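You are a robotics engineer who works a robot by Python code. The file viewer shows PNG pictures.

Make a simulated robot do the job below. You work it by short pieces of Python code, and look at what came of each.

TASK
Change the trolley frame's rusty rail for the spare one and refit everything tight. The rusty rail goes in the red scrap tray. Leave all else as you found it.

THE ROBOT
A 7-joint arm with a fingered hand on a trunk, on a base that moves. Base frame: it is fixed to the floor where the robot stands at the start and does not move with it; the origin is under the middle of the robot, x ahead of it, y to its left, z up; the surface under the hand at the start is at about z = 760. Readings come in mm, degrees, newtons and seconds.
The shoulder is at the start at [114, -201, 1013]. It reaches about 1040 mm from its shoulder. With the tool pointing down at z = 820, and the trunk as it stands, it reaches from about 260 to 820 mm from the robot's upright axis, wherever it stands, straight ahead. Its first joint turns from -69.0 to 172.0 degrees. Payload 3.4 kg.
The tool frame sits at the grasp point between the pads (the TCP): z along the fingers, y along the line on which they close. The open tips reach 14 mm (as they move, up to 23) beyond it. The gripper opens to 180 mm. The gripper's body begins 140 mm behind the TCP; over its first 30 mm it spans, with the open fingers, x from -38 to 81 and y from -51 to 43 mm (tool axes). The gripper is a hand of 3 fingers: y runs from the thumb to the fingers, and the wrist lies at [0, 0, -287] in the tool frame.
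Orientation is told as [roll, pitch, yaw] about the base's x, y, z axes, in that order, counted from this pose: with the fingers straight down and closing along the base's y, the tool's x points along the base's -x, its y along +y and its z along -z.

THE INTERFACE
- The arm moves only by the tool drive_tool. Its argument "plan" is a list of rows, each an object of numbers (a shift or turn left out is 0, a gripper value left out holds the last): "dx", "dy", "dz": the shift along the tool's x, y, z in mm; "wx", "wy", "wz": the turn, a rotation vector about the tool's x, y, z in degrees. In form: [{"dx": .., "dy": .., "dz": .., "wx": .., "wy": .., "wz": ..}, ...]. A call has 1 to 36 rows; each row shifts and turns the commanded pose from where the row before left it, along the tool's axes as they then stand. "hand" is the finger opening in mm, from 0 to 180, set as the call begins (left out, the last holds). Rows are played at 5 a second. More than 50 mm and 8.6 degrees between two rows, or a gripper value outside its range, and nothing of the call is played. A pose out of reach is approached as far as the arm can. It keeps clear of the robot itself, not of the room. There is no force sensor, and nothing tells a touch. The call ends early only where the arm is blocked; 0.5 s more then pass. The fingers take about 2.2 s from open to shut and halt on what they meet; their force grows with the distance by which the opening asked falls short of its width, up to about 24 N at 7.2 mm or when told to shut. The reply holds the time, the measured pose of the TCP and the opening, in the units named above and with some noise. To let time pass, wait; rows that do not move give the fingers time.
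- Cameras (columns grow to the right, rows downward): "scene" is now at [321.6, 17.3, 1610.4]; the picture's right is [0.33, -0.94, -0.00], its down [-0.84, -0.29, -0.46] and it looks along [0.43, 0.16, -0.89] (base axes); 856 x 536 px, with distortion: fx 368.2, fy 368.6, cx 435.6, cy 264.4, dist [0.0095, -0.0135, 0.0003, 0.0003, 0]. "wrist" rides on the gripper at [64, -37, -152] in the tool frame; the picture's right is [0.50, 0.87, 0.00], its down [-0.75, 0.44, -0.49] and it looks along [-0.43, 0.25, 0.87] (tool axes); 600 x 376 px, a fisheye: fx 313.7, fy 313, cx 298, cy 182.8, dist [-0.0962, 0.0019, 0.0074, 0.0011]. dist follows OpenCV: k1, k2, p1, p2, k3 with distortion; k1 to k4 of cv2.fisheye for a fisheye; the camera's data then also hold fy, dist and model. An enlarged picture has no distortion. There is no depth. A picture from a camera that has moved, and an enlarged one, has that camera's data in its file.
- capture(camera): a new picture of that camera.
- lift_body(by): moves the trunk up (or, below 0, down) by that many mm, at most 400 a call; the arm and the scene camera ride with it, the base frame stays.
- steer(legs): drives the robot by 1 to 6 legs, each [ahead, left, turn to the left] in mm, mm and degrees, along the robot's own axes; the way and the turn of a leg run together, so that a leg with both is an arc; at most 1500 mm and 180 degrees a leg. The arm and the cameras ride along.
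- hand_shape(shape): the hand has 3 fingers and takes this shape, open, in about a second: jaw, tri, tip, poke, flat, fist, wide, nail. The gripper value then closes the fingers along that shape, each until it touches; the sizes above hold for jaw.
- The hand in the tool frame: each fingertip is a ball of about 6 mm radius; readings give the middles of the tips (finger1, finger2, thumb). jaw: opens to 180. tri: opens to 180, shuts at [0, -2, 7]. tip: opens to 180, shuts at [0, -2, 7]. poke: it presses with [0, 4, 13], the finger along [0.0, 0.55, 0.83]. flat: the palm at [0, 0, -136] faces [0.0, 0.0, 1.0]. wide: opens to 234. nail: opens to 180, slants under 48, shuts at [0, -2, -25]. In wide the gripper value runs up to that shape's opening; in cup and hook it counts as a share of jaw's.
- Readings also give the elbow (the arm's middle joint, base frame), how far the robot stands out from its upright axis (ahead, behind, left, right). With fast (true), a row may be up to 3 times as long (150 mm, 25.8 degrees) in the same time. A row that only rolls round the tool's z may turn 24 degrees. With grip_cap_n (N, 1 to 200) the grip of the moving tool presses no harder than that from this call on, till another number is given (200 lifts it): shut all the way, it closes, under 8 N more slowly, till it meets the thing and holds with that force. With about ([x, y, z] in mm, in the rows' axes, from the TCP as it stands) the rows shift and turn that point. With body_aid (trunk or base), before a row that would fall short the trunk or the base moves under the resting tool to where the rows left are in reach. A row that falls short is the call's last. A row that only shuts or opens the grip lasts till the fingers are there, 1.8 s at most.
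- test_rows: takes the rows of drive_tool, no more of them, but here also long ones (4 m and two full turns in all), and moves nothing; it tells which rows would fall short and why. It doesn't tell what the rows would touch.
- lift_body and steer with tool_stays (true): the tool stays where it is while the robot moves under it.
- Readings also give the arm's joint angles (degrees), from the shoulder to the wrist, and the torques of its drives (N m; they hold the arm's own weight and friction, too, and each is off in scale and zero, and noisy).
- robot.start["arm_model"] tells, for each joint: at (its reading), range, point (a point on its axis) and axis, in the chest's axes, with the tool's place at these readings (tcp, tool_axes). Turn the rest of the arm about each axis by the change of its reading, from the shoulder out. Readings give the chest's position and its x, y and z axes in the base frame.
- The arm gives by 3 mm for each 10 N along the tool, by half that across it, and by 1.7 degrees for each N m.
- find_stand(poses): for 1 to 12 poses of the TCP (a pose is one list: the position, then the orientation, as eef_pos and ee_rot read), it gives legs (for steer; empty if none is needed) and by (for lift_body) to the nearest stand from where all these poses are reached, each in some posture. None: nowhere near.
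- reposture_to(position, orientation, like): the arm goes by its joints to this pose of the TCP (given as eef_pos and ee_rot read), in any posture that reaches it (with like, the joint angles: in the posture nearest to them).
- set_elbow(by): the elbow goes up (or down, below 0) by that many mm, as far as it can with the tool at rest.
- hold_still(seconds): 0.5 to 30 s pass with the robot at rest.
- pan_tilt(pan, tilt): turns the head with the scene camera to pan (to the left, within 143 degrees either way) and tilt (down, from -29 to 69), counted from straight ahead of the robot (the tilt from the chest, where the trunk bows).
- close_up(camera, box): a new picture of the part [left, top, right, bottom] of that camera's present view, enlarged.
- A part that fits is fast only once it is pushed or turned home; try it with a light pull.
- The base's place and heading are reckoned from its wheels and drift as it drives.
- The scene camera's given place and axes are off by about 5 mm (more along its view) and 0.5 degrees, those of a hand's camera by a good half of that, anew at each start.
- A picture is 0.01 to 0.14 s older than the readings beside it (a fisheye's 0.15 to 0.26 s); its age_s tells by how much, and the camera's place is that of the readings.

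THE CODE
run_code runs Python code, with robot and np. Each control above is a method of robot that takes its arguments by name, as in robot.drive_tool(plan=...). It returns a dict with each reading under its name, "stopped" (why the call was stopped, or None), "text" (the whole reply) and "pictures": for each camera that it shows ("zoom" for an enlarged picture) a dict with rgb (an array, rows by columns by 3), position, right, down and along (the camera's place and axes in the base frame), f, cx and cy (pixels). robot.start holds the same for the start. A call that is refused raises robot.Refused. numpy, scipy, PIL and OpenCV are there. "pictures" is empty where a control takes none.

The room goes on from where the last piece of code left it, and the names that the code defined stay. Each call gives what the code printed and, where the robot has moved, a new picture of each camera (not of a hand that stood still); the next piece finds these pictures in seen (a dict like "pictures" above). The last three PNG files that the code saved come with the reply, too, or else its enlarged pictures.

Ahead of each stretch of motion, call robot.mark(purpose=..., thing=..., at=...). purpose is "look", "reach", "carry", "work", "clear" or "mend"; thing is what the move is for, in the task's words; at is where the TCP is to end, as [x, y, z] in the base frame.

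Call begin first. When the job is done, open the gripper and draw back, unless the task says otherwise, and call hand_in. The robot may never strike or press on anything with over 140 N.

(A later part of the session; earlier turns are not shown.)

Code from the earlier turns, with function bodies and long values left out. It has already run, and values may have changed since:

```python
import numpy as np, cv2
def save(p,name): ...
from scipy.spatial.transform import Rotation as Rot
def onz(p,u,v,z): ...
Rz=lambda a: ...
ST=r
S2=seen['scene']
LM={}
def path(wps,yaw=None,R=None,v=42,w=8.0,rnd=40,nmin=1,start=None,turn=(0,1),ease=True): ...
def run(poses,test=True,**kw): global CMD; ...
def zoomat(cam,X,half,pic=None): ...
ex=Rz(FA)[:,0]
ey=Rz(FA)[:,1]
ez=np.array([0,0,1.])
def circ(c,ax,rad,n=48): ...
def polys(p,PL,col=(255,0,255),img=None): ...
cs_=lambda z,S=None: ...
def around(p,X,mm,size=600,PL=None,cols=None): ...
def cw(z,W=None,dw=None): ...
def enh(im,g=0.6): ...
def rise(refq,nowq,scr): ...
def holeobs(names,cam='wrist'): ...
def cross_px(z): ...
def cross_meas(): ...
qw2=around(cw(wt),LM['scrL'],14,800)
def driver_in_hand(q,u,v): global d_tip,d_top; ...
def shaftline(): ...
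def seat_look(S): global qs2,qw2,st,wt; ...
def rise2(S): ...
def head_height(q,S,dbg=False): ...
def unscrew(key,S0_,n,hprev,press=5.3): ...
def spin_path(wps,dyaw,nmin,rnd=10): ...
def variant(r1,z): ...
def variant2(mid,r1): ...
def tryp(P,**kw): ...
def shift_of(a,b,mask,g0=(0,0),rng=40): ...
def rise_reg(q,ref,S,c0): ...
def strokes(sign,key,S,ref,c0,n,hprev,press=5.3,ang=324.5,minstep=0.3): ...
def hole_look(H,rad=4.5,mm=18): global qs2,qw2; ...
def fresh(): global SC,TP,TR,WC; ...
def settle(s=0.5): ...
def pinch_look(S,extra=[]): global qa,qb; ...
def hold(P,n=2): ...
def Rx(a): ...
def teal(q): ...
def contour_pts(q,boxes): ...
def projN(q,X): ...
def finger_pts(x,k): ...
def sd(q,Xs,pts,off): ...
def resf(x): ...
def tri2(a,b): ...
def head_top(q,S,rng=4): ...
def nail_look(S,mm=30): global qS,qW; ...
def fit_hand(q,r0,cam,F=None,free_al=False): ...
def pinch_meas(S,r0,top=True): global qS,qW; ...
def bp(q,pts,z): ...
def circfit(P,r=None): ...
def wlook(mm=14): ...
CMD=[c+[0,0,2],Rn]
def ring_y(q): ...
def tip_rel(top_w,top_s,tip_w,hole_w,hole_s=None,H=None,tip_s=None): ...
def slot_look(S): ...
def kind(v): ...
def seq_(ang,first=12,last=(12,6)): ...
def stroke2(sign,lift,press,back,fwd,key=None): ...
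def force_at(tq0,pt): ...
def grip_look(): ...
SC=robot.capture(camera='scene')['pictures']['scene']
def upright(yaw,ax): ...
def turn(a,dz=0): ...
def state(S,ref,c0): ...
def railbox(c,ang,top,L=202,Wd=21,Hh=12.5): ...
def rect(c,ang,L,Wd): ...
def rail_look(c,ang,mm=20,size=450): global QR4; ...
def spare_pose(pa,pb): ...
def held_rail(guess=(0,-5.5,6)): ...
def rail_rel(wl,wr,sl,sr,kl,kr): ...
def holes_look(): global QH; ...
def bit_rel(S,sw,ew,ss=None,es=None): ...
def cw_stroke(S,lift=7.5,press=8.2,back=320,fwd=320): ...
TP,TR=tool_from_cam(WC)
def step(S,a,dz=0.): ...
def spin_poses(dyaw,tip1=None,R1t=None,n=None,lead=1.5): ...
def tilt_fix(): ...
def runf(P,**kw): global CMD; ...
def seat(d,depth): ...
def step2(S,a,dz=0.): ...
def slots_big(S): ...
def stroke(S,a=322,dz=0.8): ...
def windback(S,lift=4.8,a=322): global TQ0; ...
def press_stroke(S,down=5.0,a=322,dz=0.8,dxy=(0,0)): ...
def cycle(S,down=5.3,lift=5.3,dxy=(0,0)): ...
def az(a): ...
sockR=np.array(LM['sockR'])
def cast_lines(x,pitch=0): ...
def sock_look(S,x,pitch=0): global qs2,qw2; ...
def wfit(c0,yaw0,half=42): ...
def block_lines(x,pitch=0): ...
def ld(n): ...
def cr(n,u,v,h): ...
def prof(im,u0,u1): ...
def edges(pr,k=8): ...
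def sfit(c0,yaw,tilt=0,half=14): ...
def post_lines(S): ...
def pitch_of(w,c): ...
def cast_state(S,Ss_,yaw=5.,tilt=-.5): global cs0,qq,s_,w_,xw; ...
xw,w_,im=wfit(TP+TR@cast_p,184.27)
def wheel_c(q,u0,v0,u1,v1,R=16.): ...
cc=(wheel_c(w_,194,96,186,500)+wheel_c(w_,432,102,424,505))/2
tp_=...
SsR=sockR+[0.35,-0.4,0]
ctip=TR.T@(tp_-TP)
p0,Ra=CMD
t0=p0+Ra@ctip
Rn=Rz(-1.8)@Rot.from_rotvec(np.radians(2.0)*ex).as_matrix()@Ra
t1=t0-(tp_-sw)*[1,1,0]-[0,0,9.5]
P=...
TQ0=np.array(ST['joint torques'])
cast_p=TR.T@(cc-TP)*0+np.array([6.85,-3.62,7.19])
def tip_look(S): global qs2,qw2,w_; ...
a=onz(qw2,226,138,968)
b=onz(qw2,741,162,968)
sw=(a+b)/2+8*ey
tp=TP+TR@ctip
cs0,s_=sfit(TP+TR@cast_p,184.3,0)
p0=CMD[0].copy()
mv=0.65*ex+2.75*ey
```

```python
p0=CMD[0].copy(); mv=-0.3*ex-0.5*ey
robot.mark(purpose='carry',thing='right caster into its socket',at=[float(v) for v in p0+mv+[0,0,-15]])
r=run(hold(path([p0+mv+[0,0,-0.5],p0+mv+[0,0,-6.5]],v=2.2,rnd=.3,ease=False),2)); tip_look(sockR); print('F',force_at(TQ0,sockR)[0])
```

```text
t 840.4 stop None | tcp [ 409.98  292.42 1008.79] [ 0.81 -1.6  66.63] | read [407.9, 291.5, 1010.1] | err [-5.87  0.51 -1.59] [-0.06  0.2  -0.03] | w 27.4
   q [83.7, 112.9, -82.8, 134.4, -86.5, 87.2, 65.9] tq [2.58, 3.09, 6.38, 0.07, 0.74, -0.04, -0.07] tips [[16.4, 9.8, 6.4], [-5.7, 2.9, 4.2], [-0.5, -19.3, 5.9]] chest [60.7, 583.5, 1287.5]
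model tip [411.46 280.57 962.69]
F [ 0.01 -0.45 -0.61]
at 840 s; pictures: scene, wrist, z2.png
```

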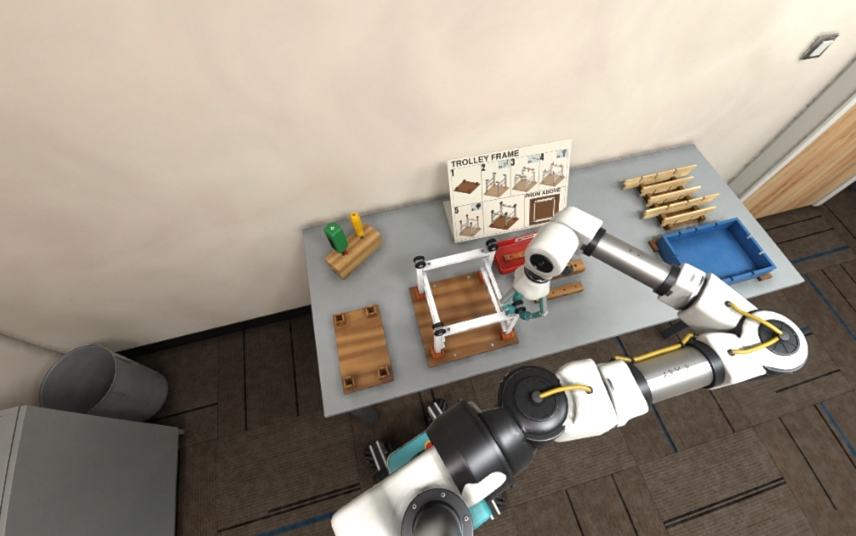

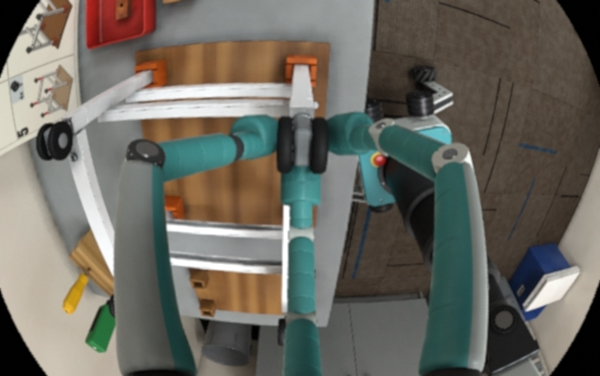

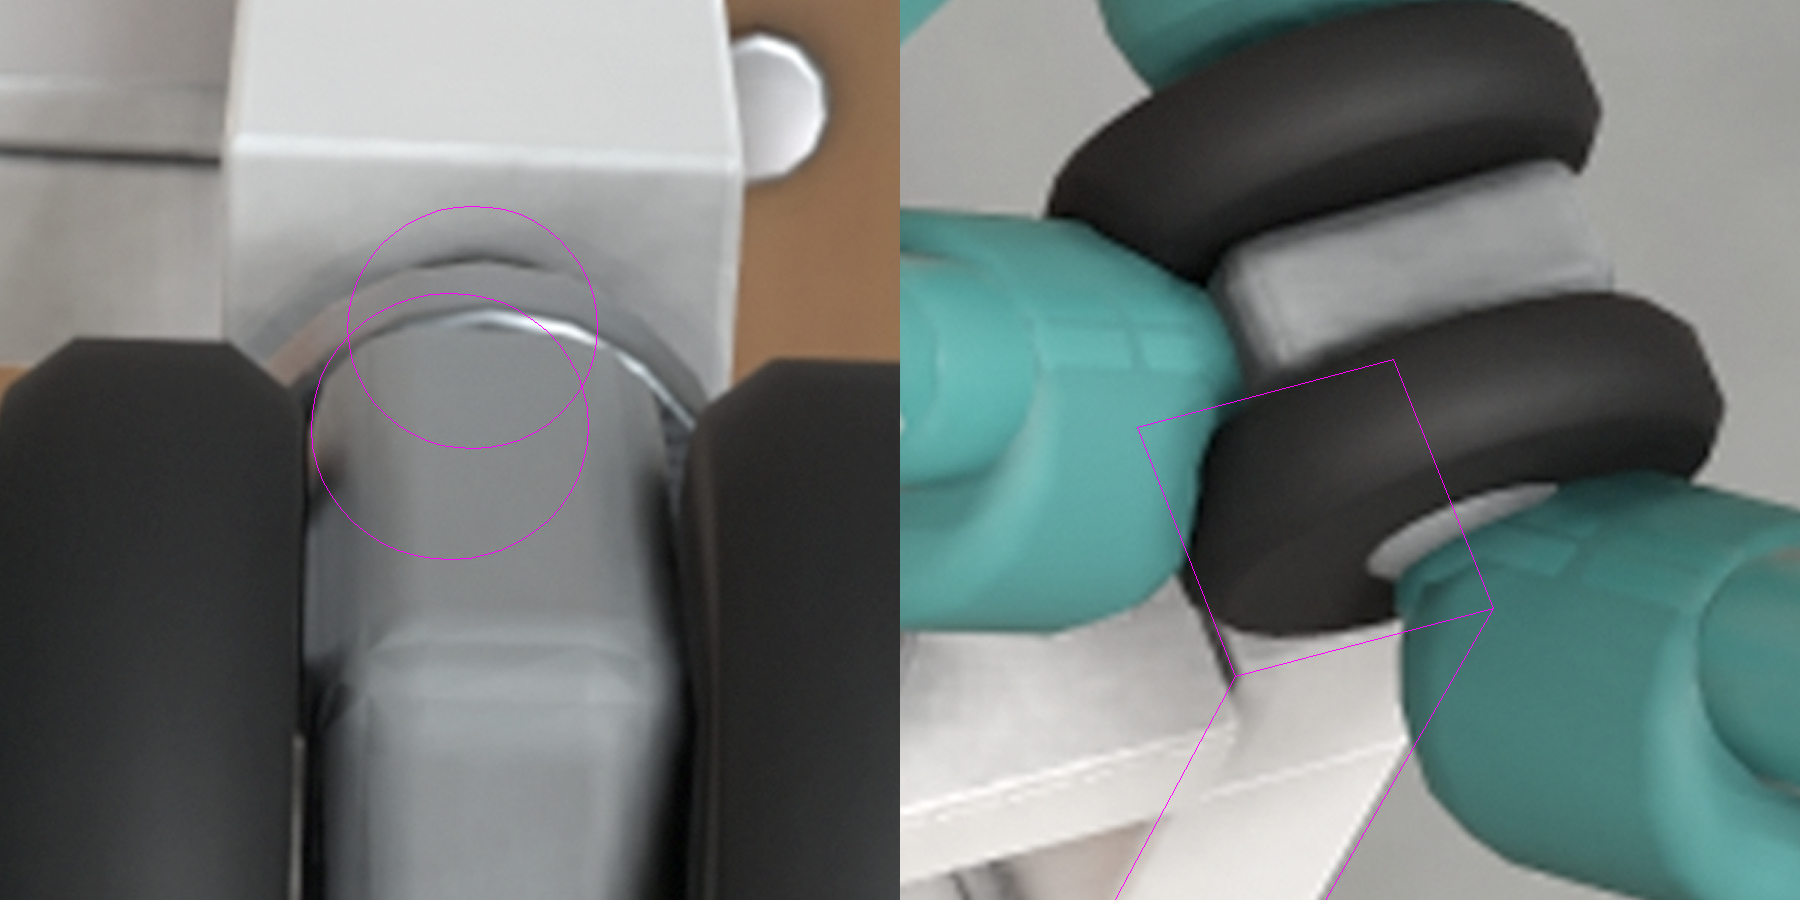

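```python
p0=CMD[0].copy()
robot.mark(purpose='work',thing='press the right caster home in its socket',at=[float(v) for v in p0+[0,0.4,-17]])
r=run(hold(path([p0+[0,0.4,-5],p0+[0.2,0.4,-17]],v=2.6,rnd=.3,ease=False),2)); tip_look(sockR); print('F',force_at(TQ0,sockR)[0])
E=[edges(prof(w_['rgb'],*cc)) for cc in ((190,215),(300,325),(425,455))]; print(E); save(w_['rgb'],'z1.png'); qR_home=(qw2,qs2)
```

```text
t 842.8 stop None | tcp [410.07 294.36 996.31] [ 0.56 -1.68 66.56] | read [410.1, 293.4, 996.7] | err [-5.98  2.05  2.94] [-0.32  0.12 -0.1 ] | w 28.7
   q [82.5, 112.6, -84.4, 134.3, -88.3, 85.0, 65.9] tq [0.34, 3.28, 3.6, 0.07, -0.02, 0.05, -0.09] tips [[16.4, 9.4, 6.3], [-6.3, 2.0, 3.1], [-0.3, -17.6, 5.8]] chest [59.3, 584.8, 1286.5]
model tip [411.75 282.48 950.23]
F [  0.03  -0.95 -11.14]
[[(9.3, 26.0), (68.0, 32.0), (73.0, 30.0), (103.4, 45.0), (512.3, 5.0), (523.8, 7.0), (528.5, 4.0)], [(2.1, 5.0), (78.6, 35.0), (91.8, 12.0), (95.4, 9.0), (100.8, 9.0), (196.9, 3.0), (204.1, 5.0), (208.1, 6.0), (216.5, 5.0), (227.2, 5.0), (447.4, 3.0), (453.0, 5.0), (463.7, 24.0), (474.2, 15.0), (478.9, 6.0), (557.7, 5.0)], [(16.2, 4.0), (22.0, 25.0), (32.4, 7.0), (67.0, 17.0), (112.0, 34.0), (521.0, 32.0), (532.1, 4.0)]]
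at 843 s; pictures: scene, wrist, z2.png, z1.png
```

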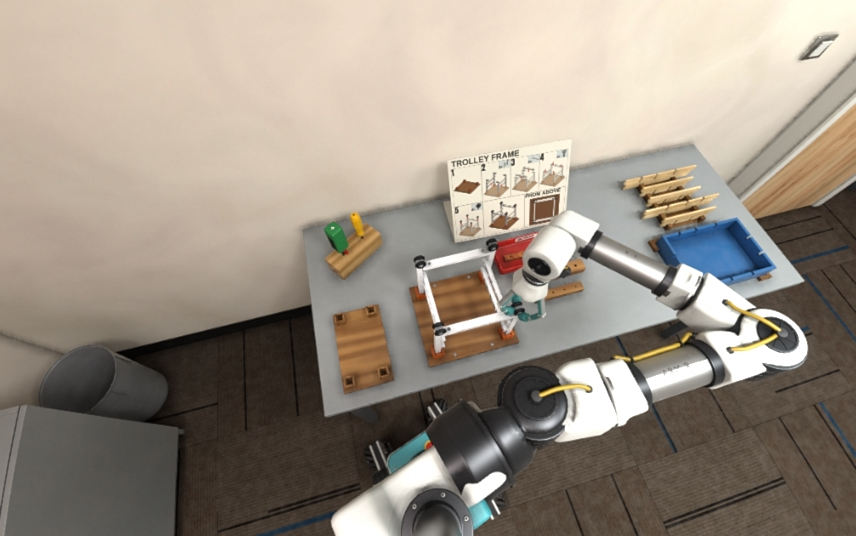

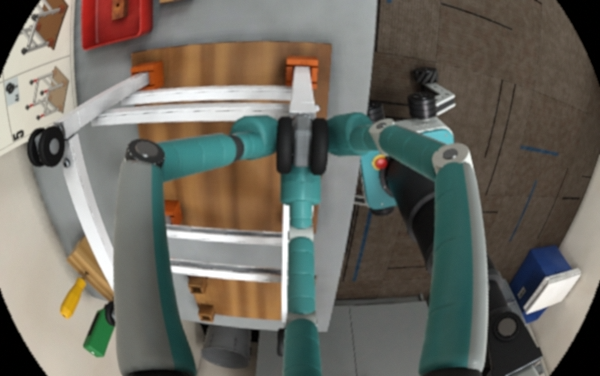

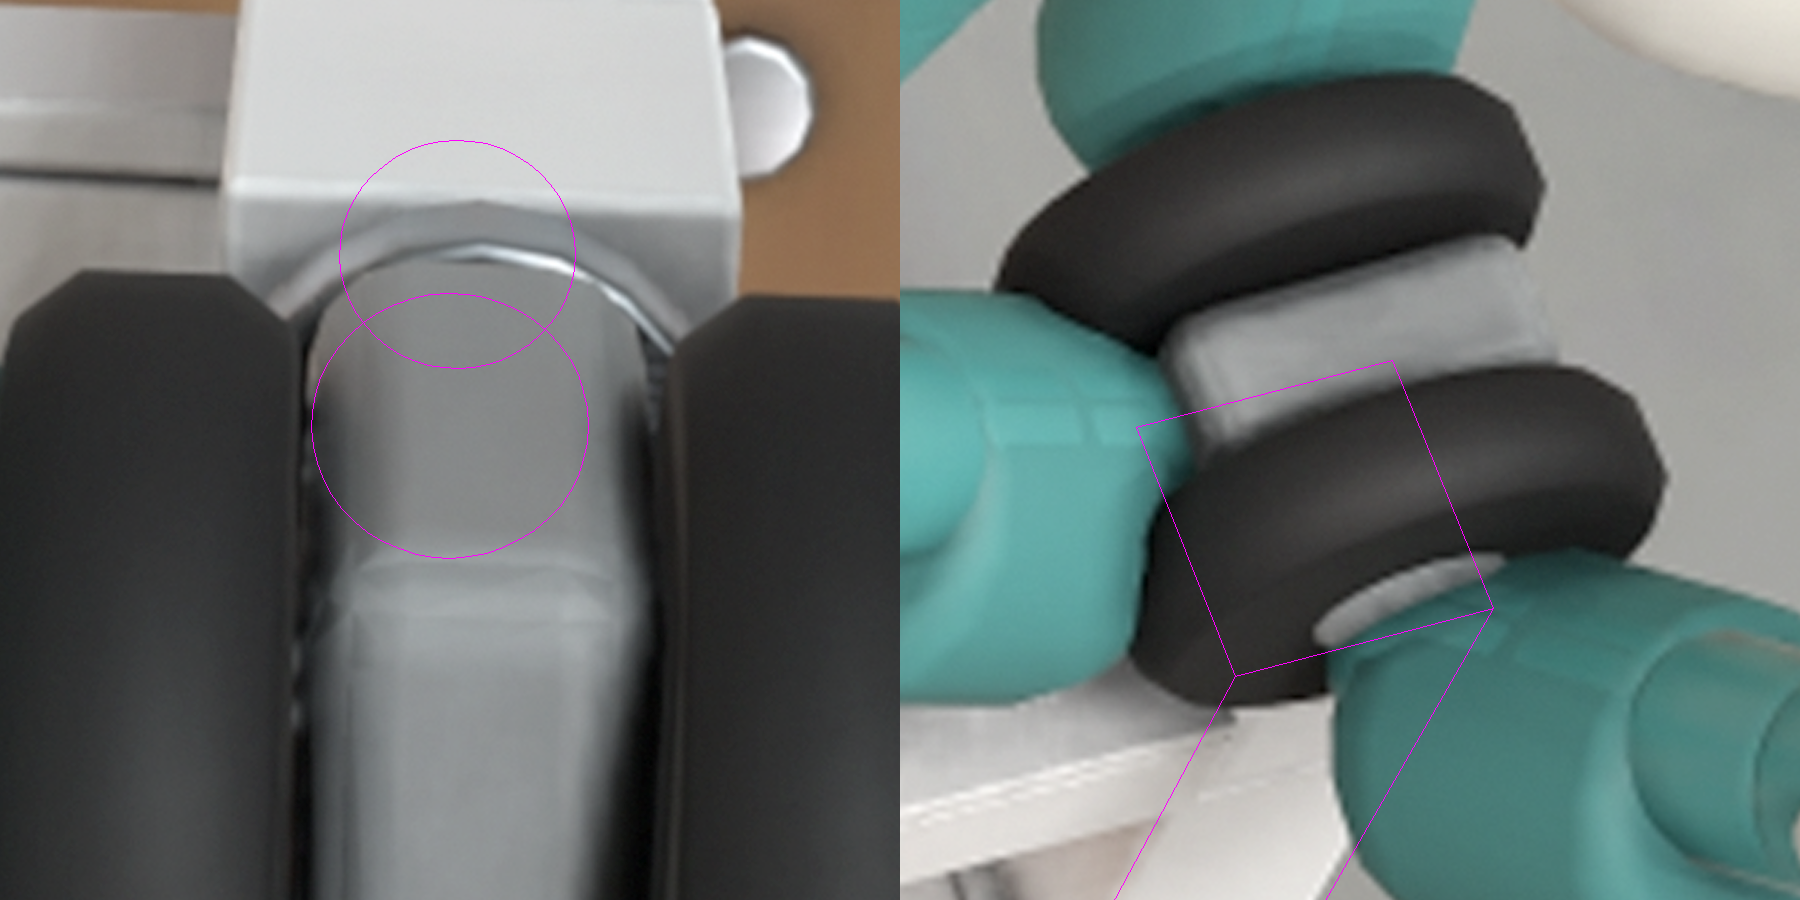

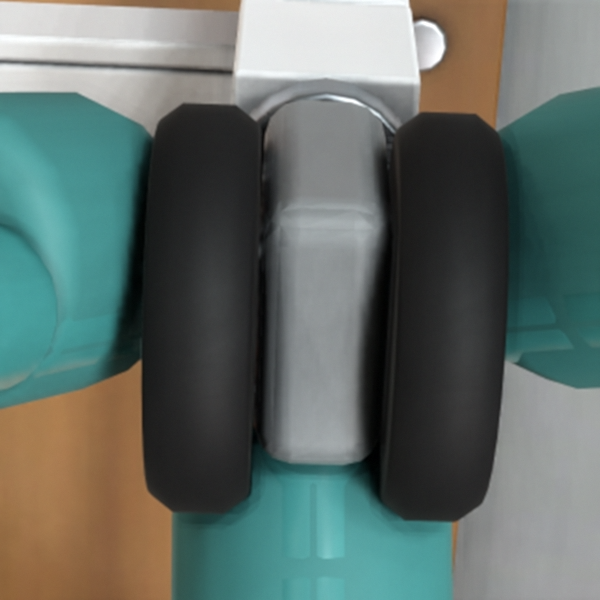

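```python
r=run(hold(path([CMD[0]+[0,0.2,-2.6]],nmin=2,ease=False),1)); tip_look(sockR); print('F',force_at(TQ0,sockR)[0])
E=[edges(prof(w_['rgb'],*cc)) for cc in ((190,215),(300,325),(425,455))]; print(E); qR_home2=(qw2,qs2)
```

```text
t 844.1 stop None | tcp [410.24 294.41 995.73] [ 0.54 -1.62 66.49] | read [409.7, 292.3, 996.0] | err [-5.81  1.9   4.95] [-0.33  0.18 -0.16] | w 29.3
   q [82.4, 112.5, -84.5, 134.2, -88.4, 84.9, 66.0] tq [-0.63, 1.87, 2.81, 0.23, -0.42, -0.45, -0.13] tips [[15.9, 10.3, 4.9], [-6.3, 2.0, 3.1], [-0.3, -17.6, 5.8]] chest [59.3, 584.8, 1286.9]
model tip [411.9  282.48 949.66]
F [  1.35   0.02 -16.4 ]
[[(11.2, 26.0), (43.2, 4.0), (51.0, 4.0), (69.8, 34.0), (74.8, 31.0), (105.4, 44.0), (515.3, 5.0), (527.0, 7.0), (531.7, 4.0)], [(5.0, 4.0), (80.6, 35.0), (94.0, 13.0), (97.8, 9.0), (103.1, 7.0), (206.3, 5.0), (210.6, 6.0), (218.5, 6.0), (230.0, 4.0), (455.5, 5.0), (466.4, 25.0), (477.3, 15.0), (558.0, 4.0)], [(18.2, 4.0), (23.5, 25.0), (34.0, 7.0), (42.5, 4.0), (64.5, 11.0), (69.1, 18.0), (113.8, 33.0), (523.8, 32.0), (535.2, 4.0)]]
at 844 s; pictures: scene, wrist, z2.png
```

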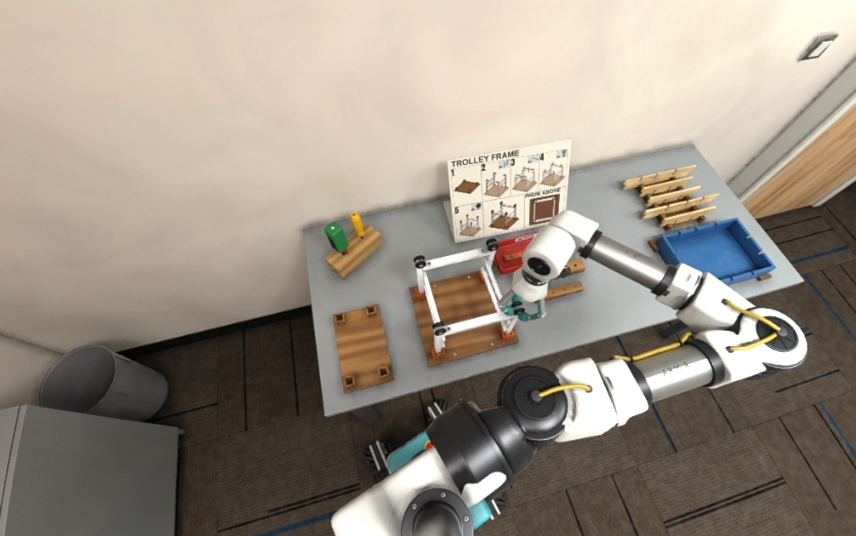

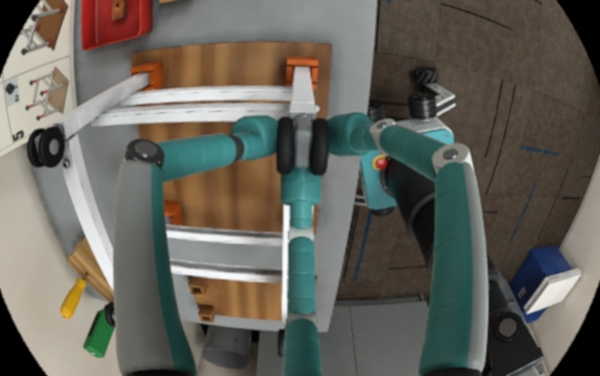

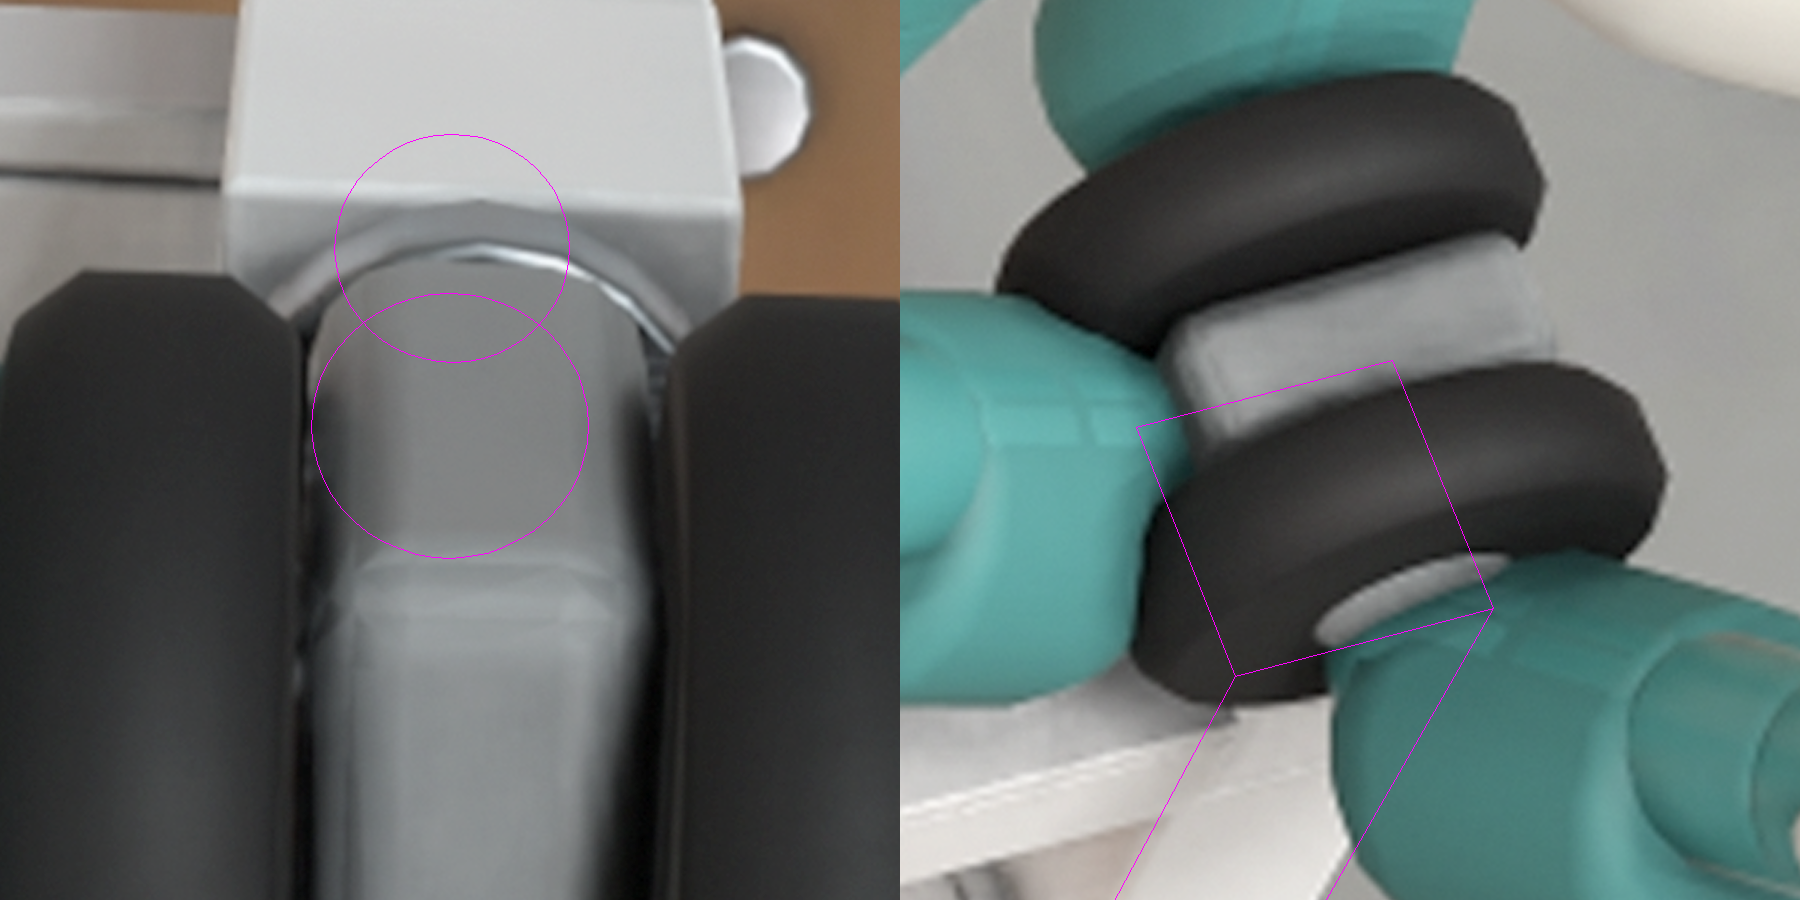

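```python
robot.mark(purpose='work',thing='light pull on the right caster to check that it holds',at=[float(v) for v in CMD[0]+[0,0,10]])
r=run(hold(path([CMD[0]+[0,0,10.0]],v=2.6,ease=False),2)); tip_look(sockR); print('F',force_at(TQ0,sockR)[0])
E=[edges(prof(w_['rgb'],*cc)) for cc in ((190,215),(300,325),(425,455))]; print(E)
```

```text
t 845.9 stop None | tcp [412.58 294.6  997.06] [ 1.01 -1.72 66.65] | read [409.8, 292.8, 997.6] | err [-3.48  2.09 -3.71] [ 0.14  0.08 -0.01] | w 28.8
   q [82.3, 112.6, -84.0, 134.2, -87.7, 85.3, 65.9] tq [4.03, 2.94, 7.8, 0.11, 0.97, 0.01, -0.03] tips [[15.9, 10.8, 6.5], [-6.3, 2.0, 3.1], [-0.3, -17.6, 5.8]] chest [60.0, 583.4, 1286.8]
model tip [413.95 282.89 950.92]
F [ 0.14 -0.74  4.68]
[[(4.8, 23.0), (63.5, 33.0), (68.5, 31.0), (100.7, 44.0), (507.9, 5.0), (518.9, 7.0), (523.7, 4.0)], [(75.4, 34.0), (88.5, 11.0), (92.1, 13.0), (98.2, 8.0), (200.7, 5.0), (205.1, 6.0), (212.9, 6.0), (224.0, 4.0), (443.4, 3.0), (448.5, 5.0), (458.9, 25.0), (469.3, 14.0), (474.2, 6.0), (556.2, 5.0), (575.3, 3.0)], [(17.3, 10.0), (24.7, 6.0), (54.9, 10.0), (108.9, 33.0), (515.4, 33.0), (526.9, 4.0)]]
at 846 s; pictures: scene, wrist, z2.png
```

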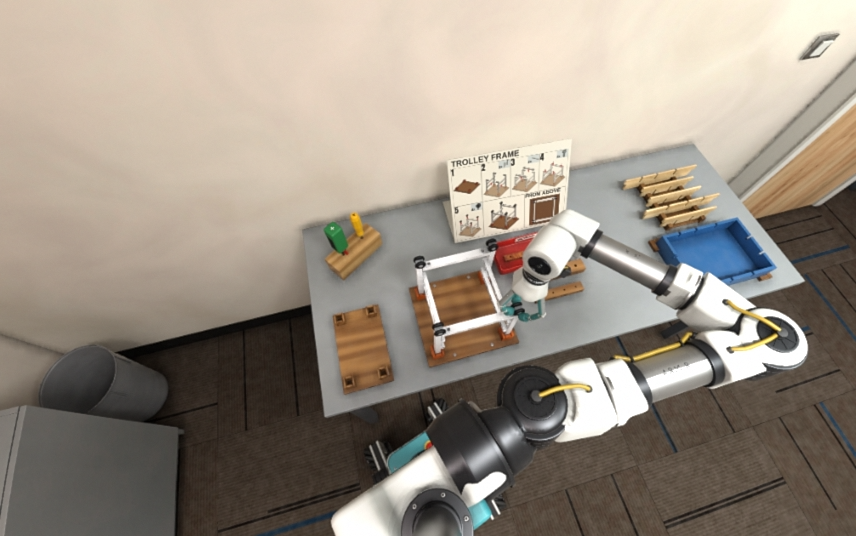

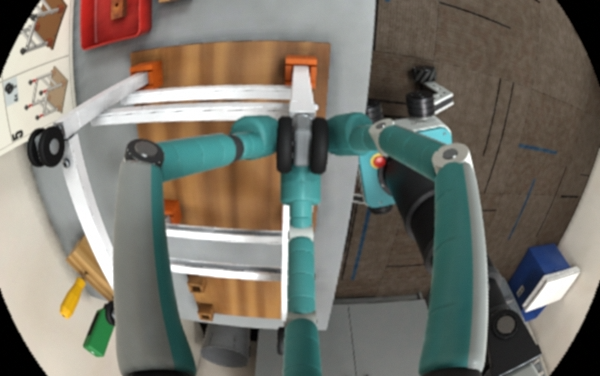

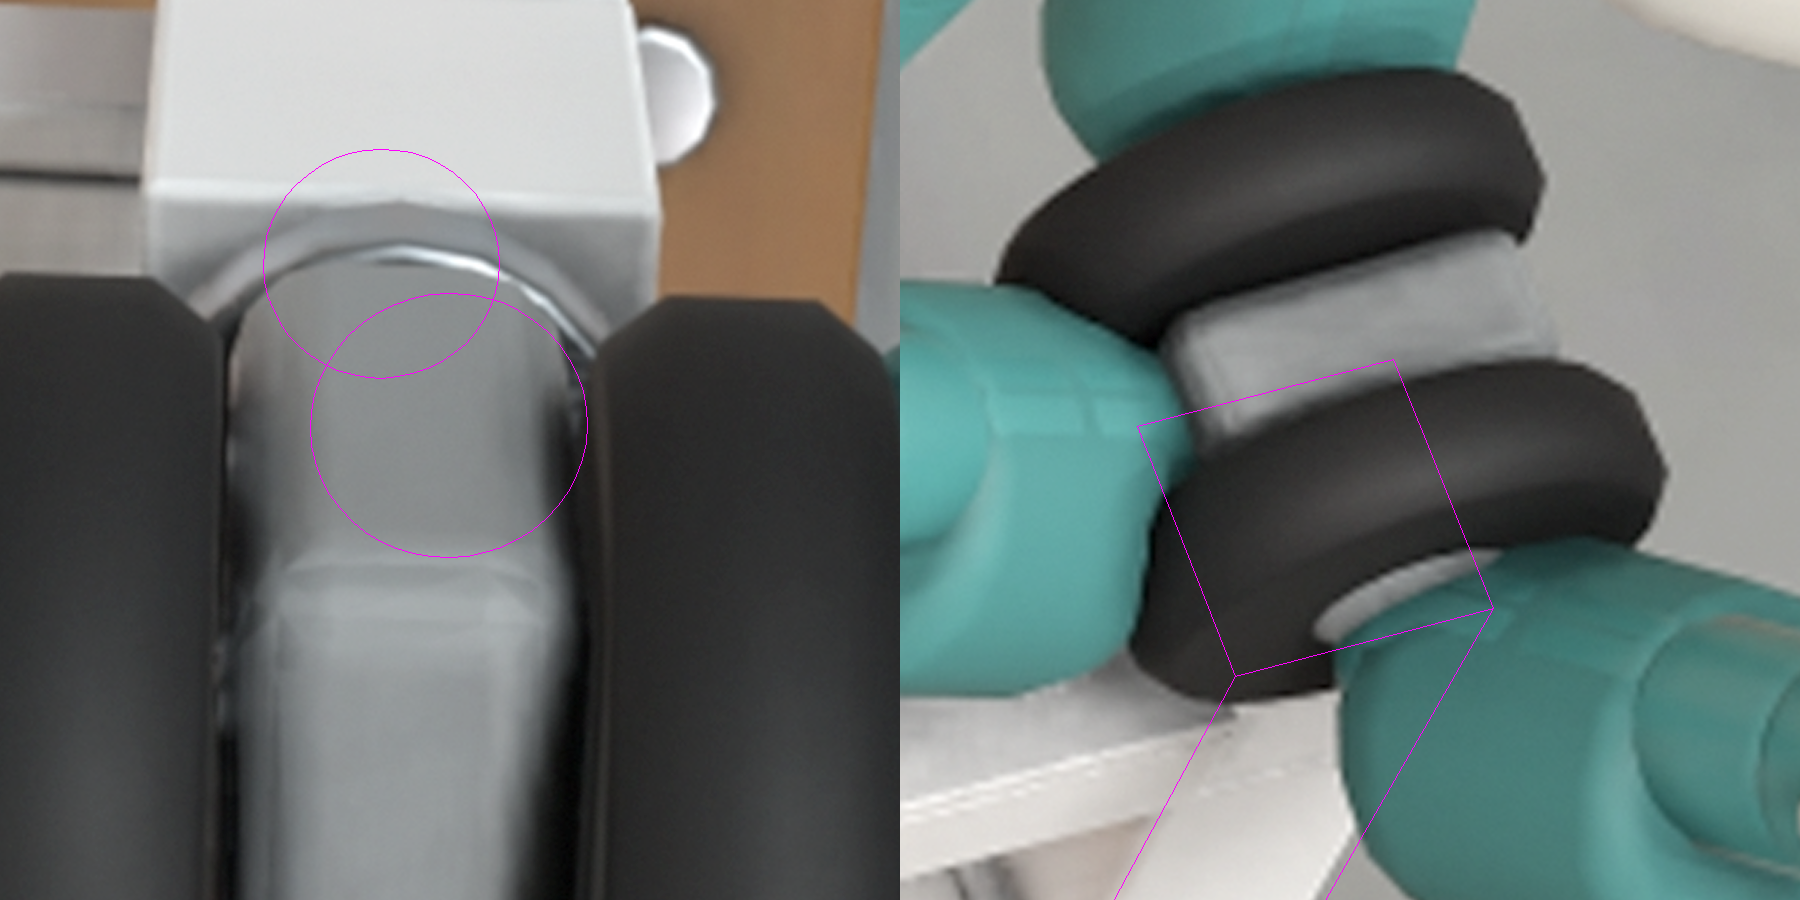

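```python
p0=CMD[0].copy(); pn=p0+[-0.2,0,-2.6]; pend=np.array([440.,150,1120])
robot.mark(purpose='clear',thing='right caster fitted, hand clear of the trolley frame',at=[float(v) for v in pend])
r=run(path([pn],nmin=2,ease=False))
P=[(pn,CMD[1])]*3+path([pn+[0,0,36]],nmin=2,ease=False)
P2=path([pn+[0,-4,85],pend],yaw=66.6,start=P[-1],rnd=[40],v=40)
r=run(hold(P+P2,2),hand=70)
z1_=cs_(zoomat('scene',np.array([500,400,930.]),70)); z2_=cs_(zoomat('scene',np.array([403,392,980.]),34)); z3_=cs_(zoomat('scene',np.array([650,110,780.]),45))
```

```text
t 847.0 stop None | tcp [410.38 293.66 997.02] [ 0.91 -1.57 66.64] | read [409.5, 293.0, 997.1] | err [-5.47  1.15 -1.15] [ 0.04  0.23 -0.02] | w 28.9
   q [82.3, 112.5, -84.0, 134.4, -87.9, 85.2, 66.1] tq [2.18, 3.15, 6.46, 0.97, 1.2, 0.0, -0.08] tips [[16.6, 8.6, 5.9], [-6.3, 2.0, 3.1], [0.4, -19.6, 5.4]] chest [59.8, 583.2, 1286.9]
t 850.9 stop None | tcp [ 434.17  151.78 1117.81] [ 0.18  0.   66.68] | read [433.5, 150.0, 1119.0] | err [-5.83  1.78 -2.19] [0.18 0.   0.08] | w 71.2
   q [76.8, 122.9, -64.5, 114.9, -77.5, 99.0, 38.9] tq [-0.74, 5.77, 7.93, -0.97, 0.8, -0.22, -0.12] tips [[34.4, 19.9, 7.0], [-35.8, 21.6, 7.5], [0.1, -41.5, 7.3]] chest [61.1, 582.8, 1288.6]
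at 851 s; pictures: scene, wrist, 2695_zoom.png, 2696_zoom.png, 2697_zoom.png
```

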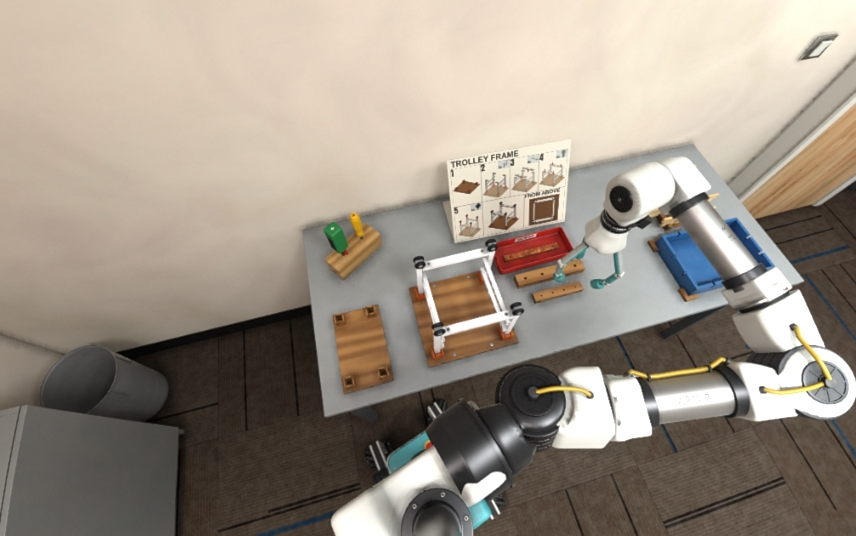

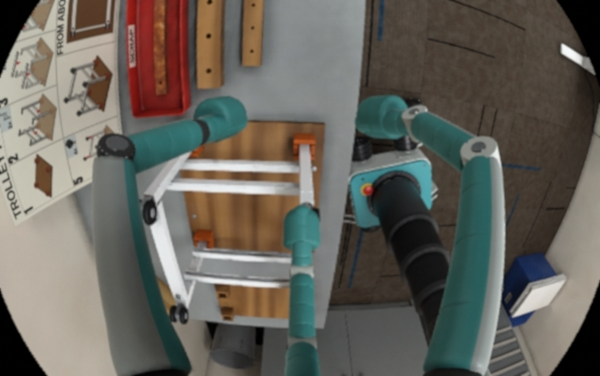

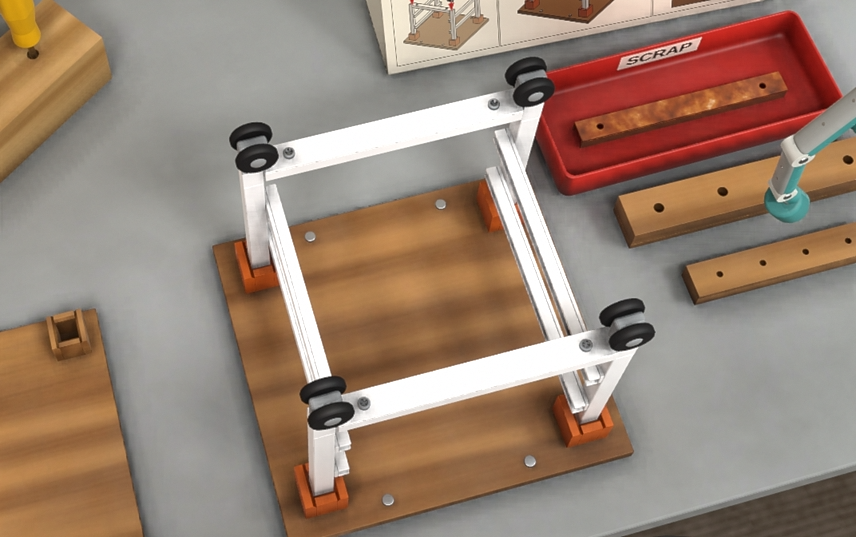

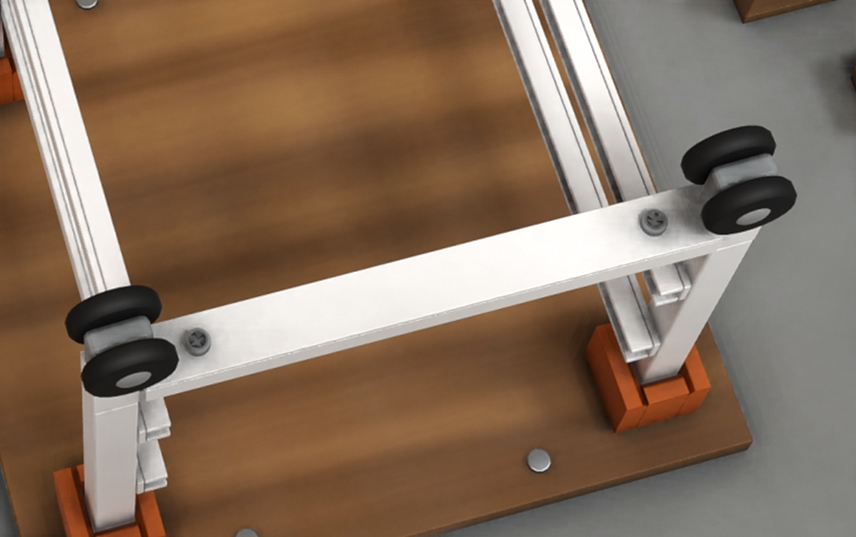

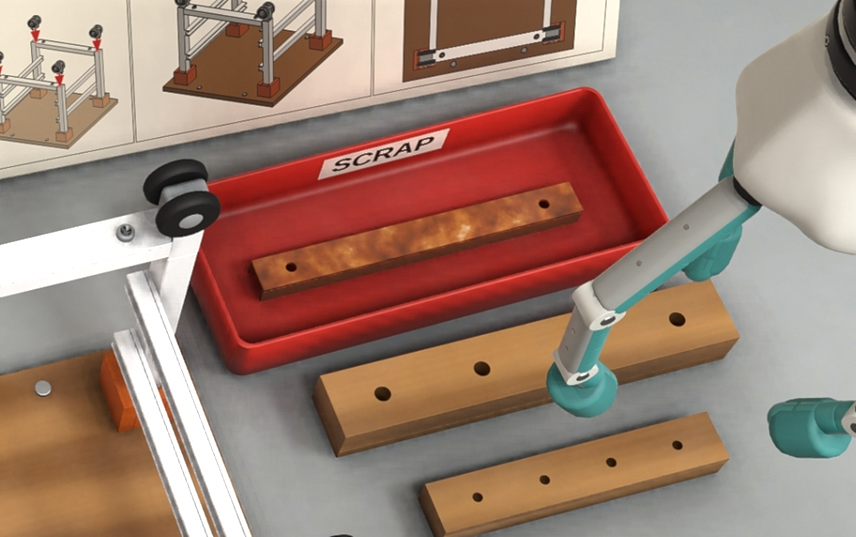

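```python
for nm in ('s4','s6R','sL','sRn','sFR','s9','s9b','s3R','s3L','s2R','s8','sR'):
    p=globals()[nm]; print(nm,np.round(p['position'],0),round(p['f']),p['rgb'].shape)
print(SC['position'])
tiles=[]
for nm in ('hubL','hubR','hubFL','hubFR'):
    X=np.array(LM[nm]); q=around(cs_(zoomat('scene',X,12)),X,24,480); tiles.append(polys(q,[circ(X,ex,5.5)],img=enh(q['rgb'],.7)))
t2=[]
for nm in ('scrL','scrR','scrFL','scrFR'):
    X=np.array(LM[nm]); q=around(cs_(zoomat('scene',X,12)),X,12,480); t2.append(polys(q,[circ(X,ez,3)],img=enh(q['rgb'],.9)))
save(np.vstack([np.hstack(tiles),np.hstack(t2)]),'z1.png')
X=np.array([790,710,880.]); a=cs_(zoomat('scene',X,40)); save(np.hstack([cv2.resize(ld(67),(856,537)),a['rgb']]),'z2.png')
```

```text
s4 [ 140.  574. 1832.] 3796 (537, 856, 3)
s6R [ 142.  571. 1832.] 4446 (537, 856, 3)
sL [ 142.  571. 1828.] 5542 (537, 856, 3)
sRn [ 142.  571. 1828.] 5542 (537, 856, 3)
sFR [ 142.  571. 1828.] 5542 (537, 856, 3)
s9 [ 142.  571. 1828.] 4937 (537, 856, 3)
s9b [ 142.  571. 1828.] 5542 (537, 856, 3)
s3R [ 140.  574. 1833.] 4502 (537, 856, 3)
s3L [ 140.  574. 1833.] 3283 (537, 856, 3)
s2R [ 141.  579. 1831.] 3804 (537, 856, 3)
s8 [ 140.  574. 1832.] 4502 (537, 856, 3)
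sR [ 141.  572. 1828.] 4493 (537, 856, 3)
[ 107.1  558.5 1903.9]
at 851 s; pictures: z1.png, z2.png
```

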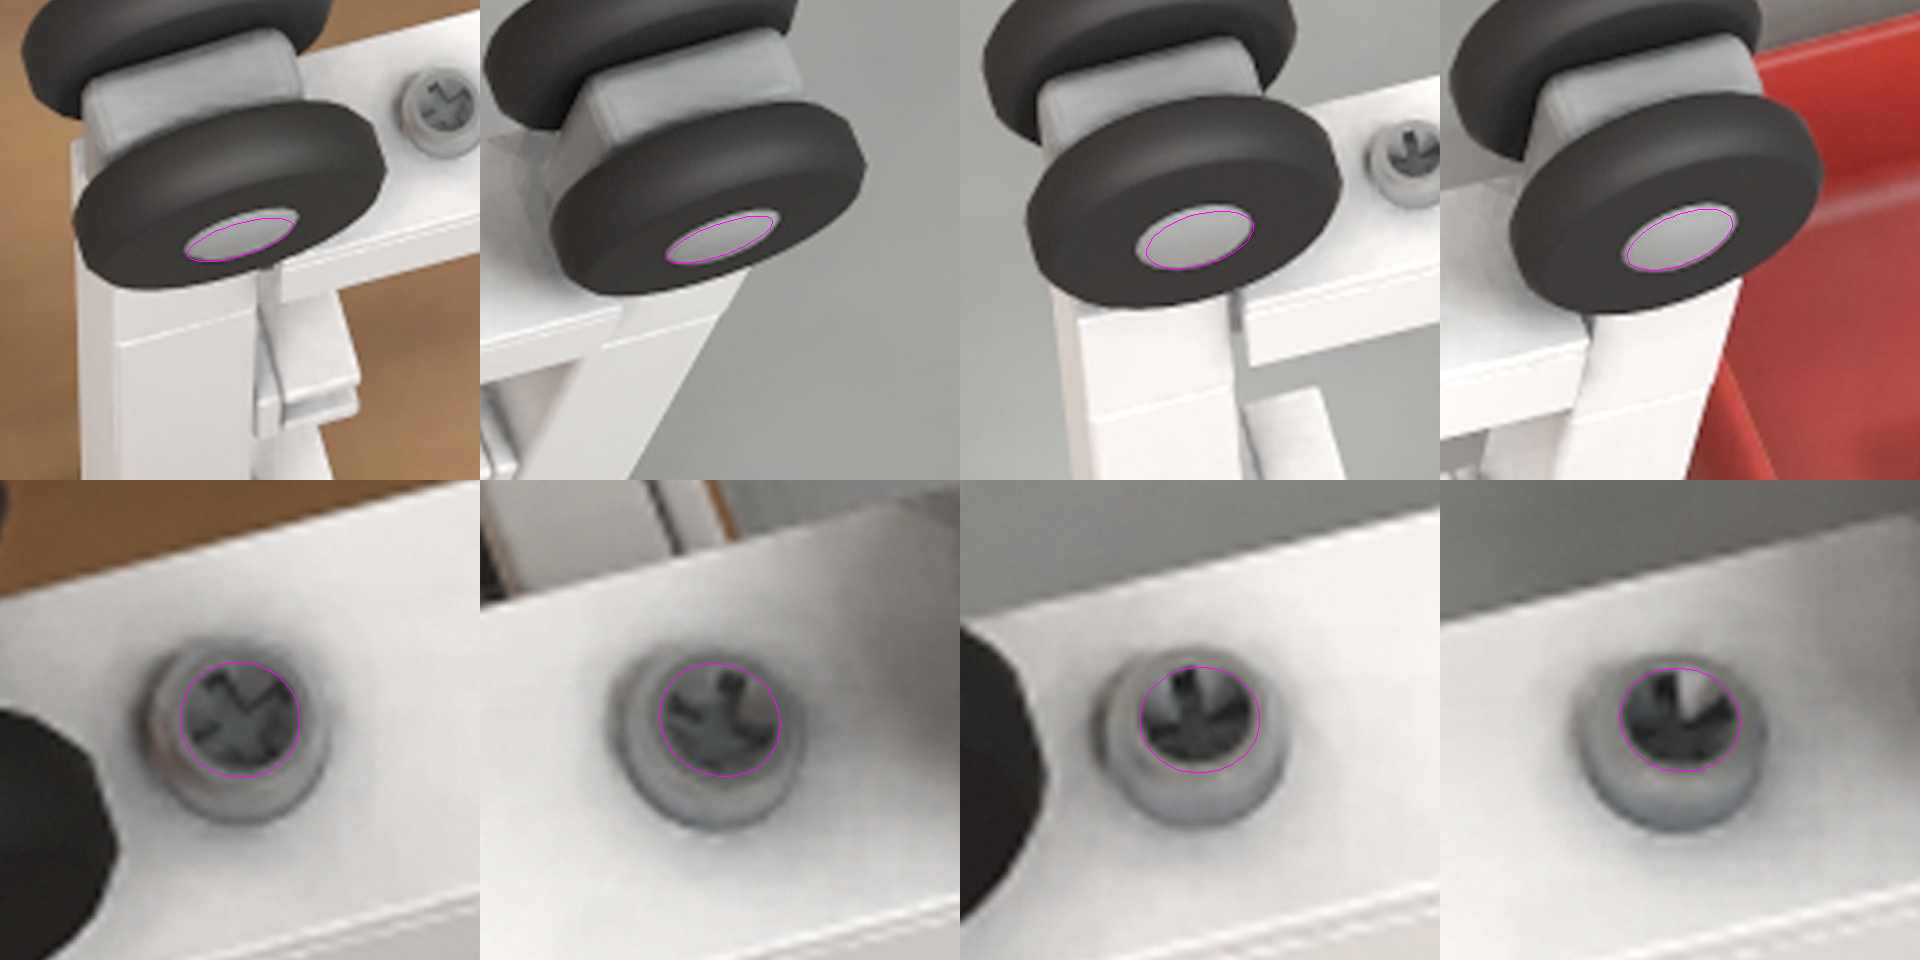

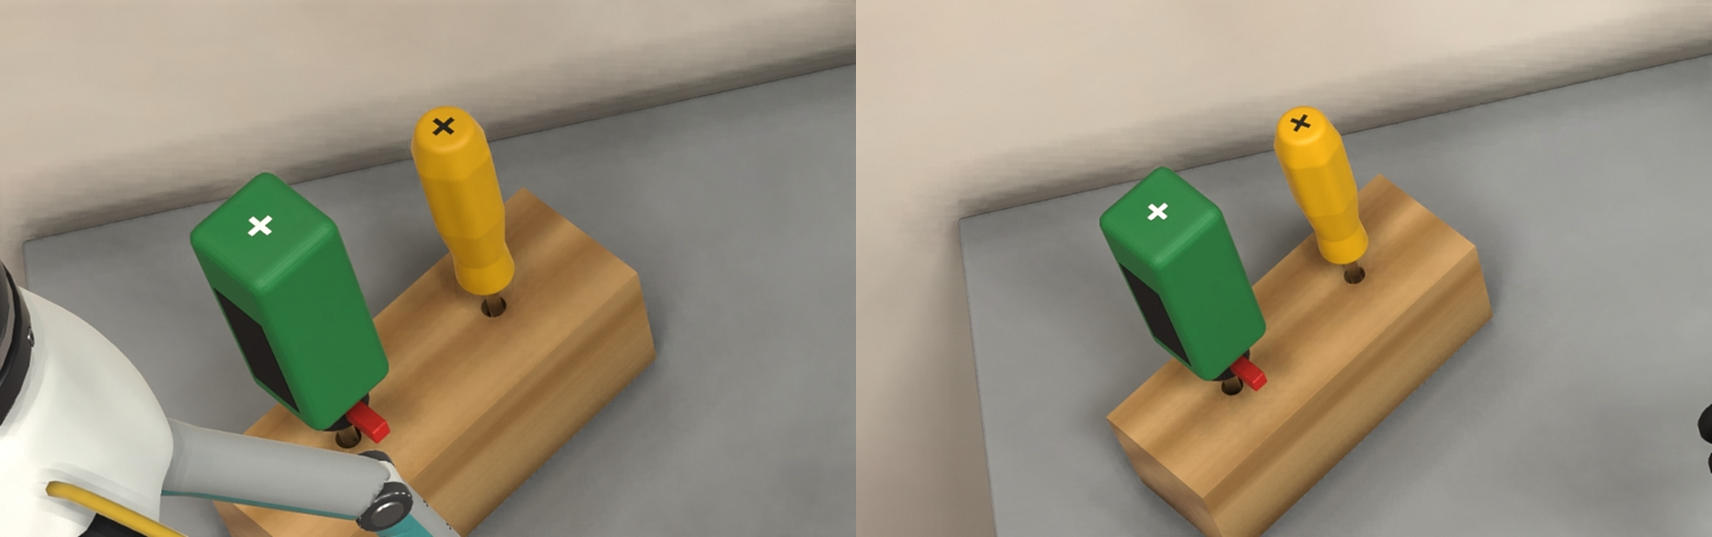

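```python
def ortho(p,z=765):
    xs=np.arange(1000,250,-1.0); ys=np.arange(950,-750,-1.0); X,Y=np.meshgrid(xs,ys,indexing='ij'); Pw=np.stack([X,Y,np.full_like(X,z)],-1).reshape(-1,3)
    d=Pw-np.array(p['position']); c=np.stack([d@np.array(p[a]) for a in('right','down','along')],-1)
    K=np.array([[p['f'],0,p['cx']],[0,p['fy'],p['cy']],[0,0,1.]]); uv=cv2.projectPoints(c,np.zeros(3),np.zeros(3),K,np.array(p['dist'],float))[0].reshape(X.shape+(2,)).astype(np.float32)
    return cv2.remap(p['rgb'],uv[...,0],uv[...,1],cv2.INTER_CUBIC)
save(np.vstack([ortho(S2),ortho(SC)]),'z3.png'); print(S2['position'],ST['gripper_width'])
```

```text
[ 141.3  578.8 1830.6] 71.2
at 851 s; pictures: z3.png
```

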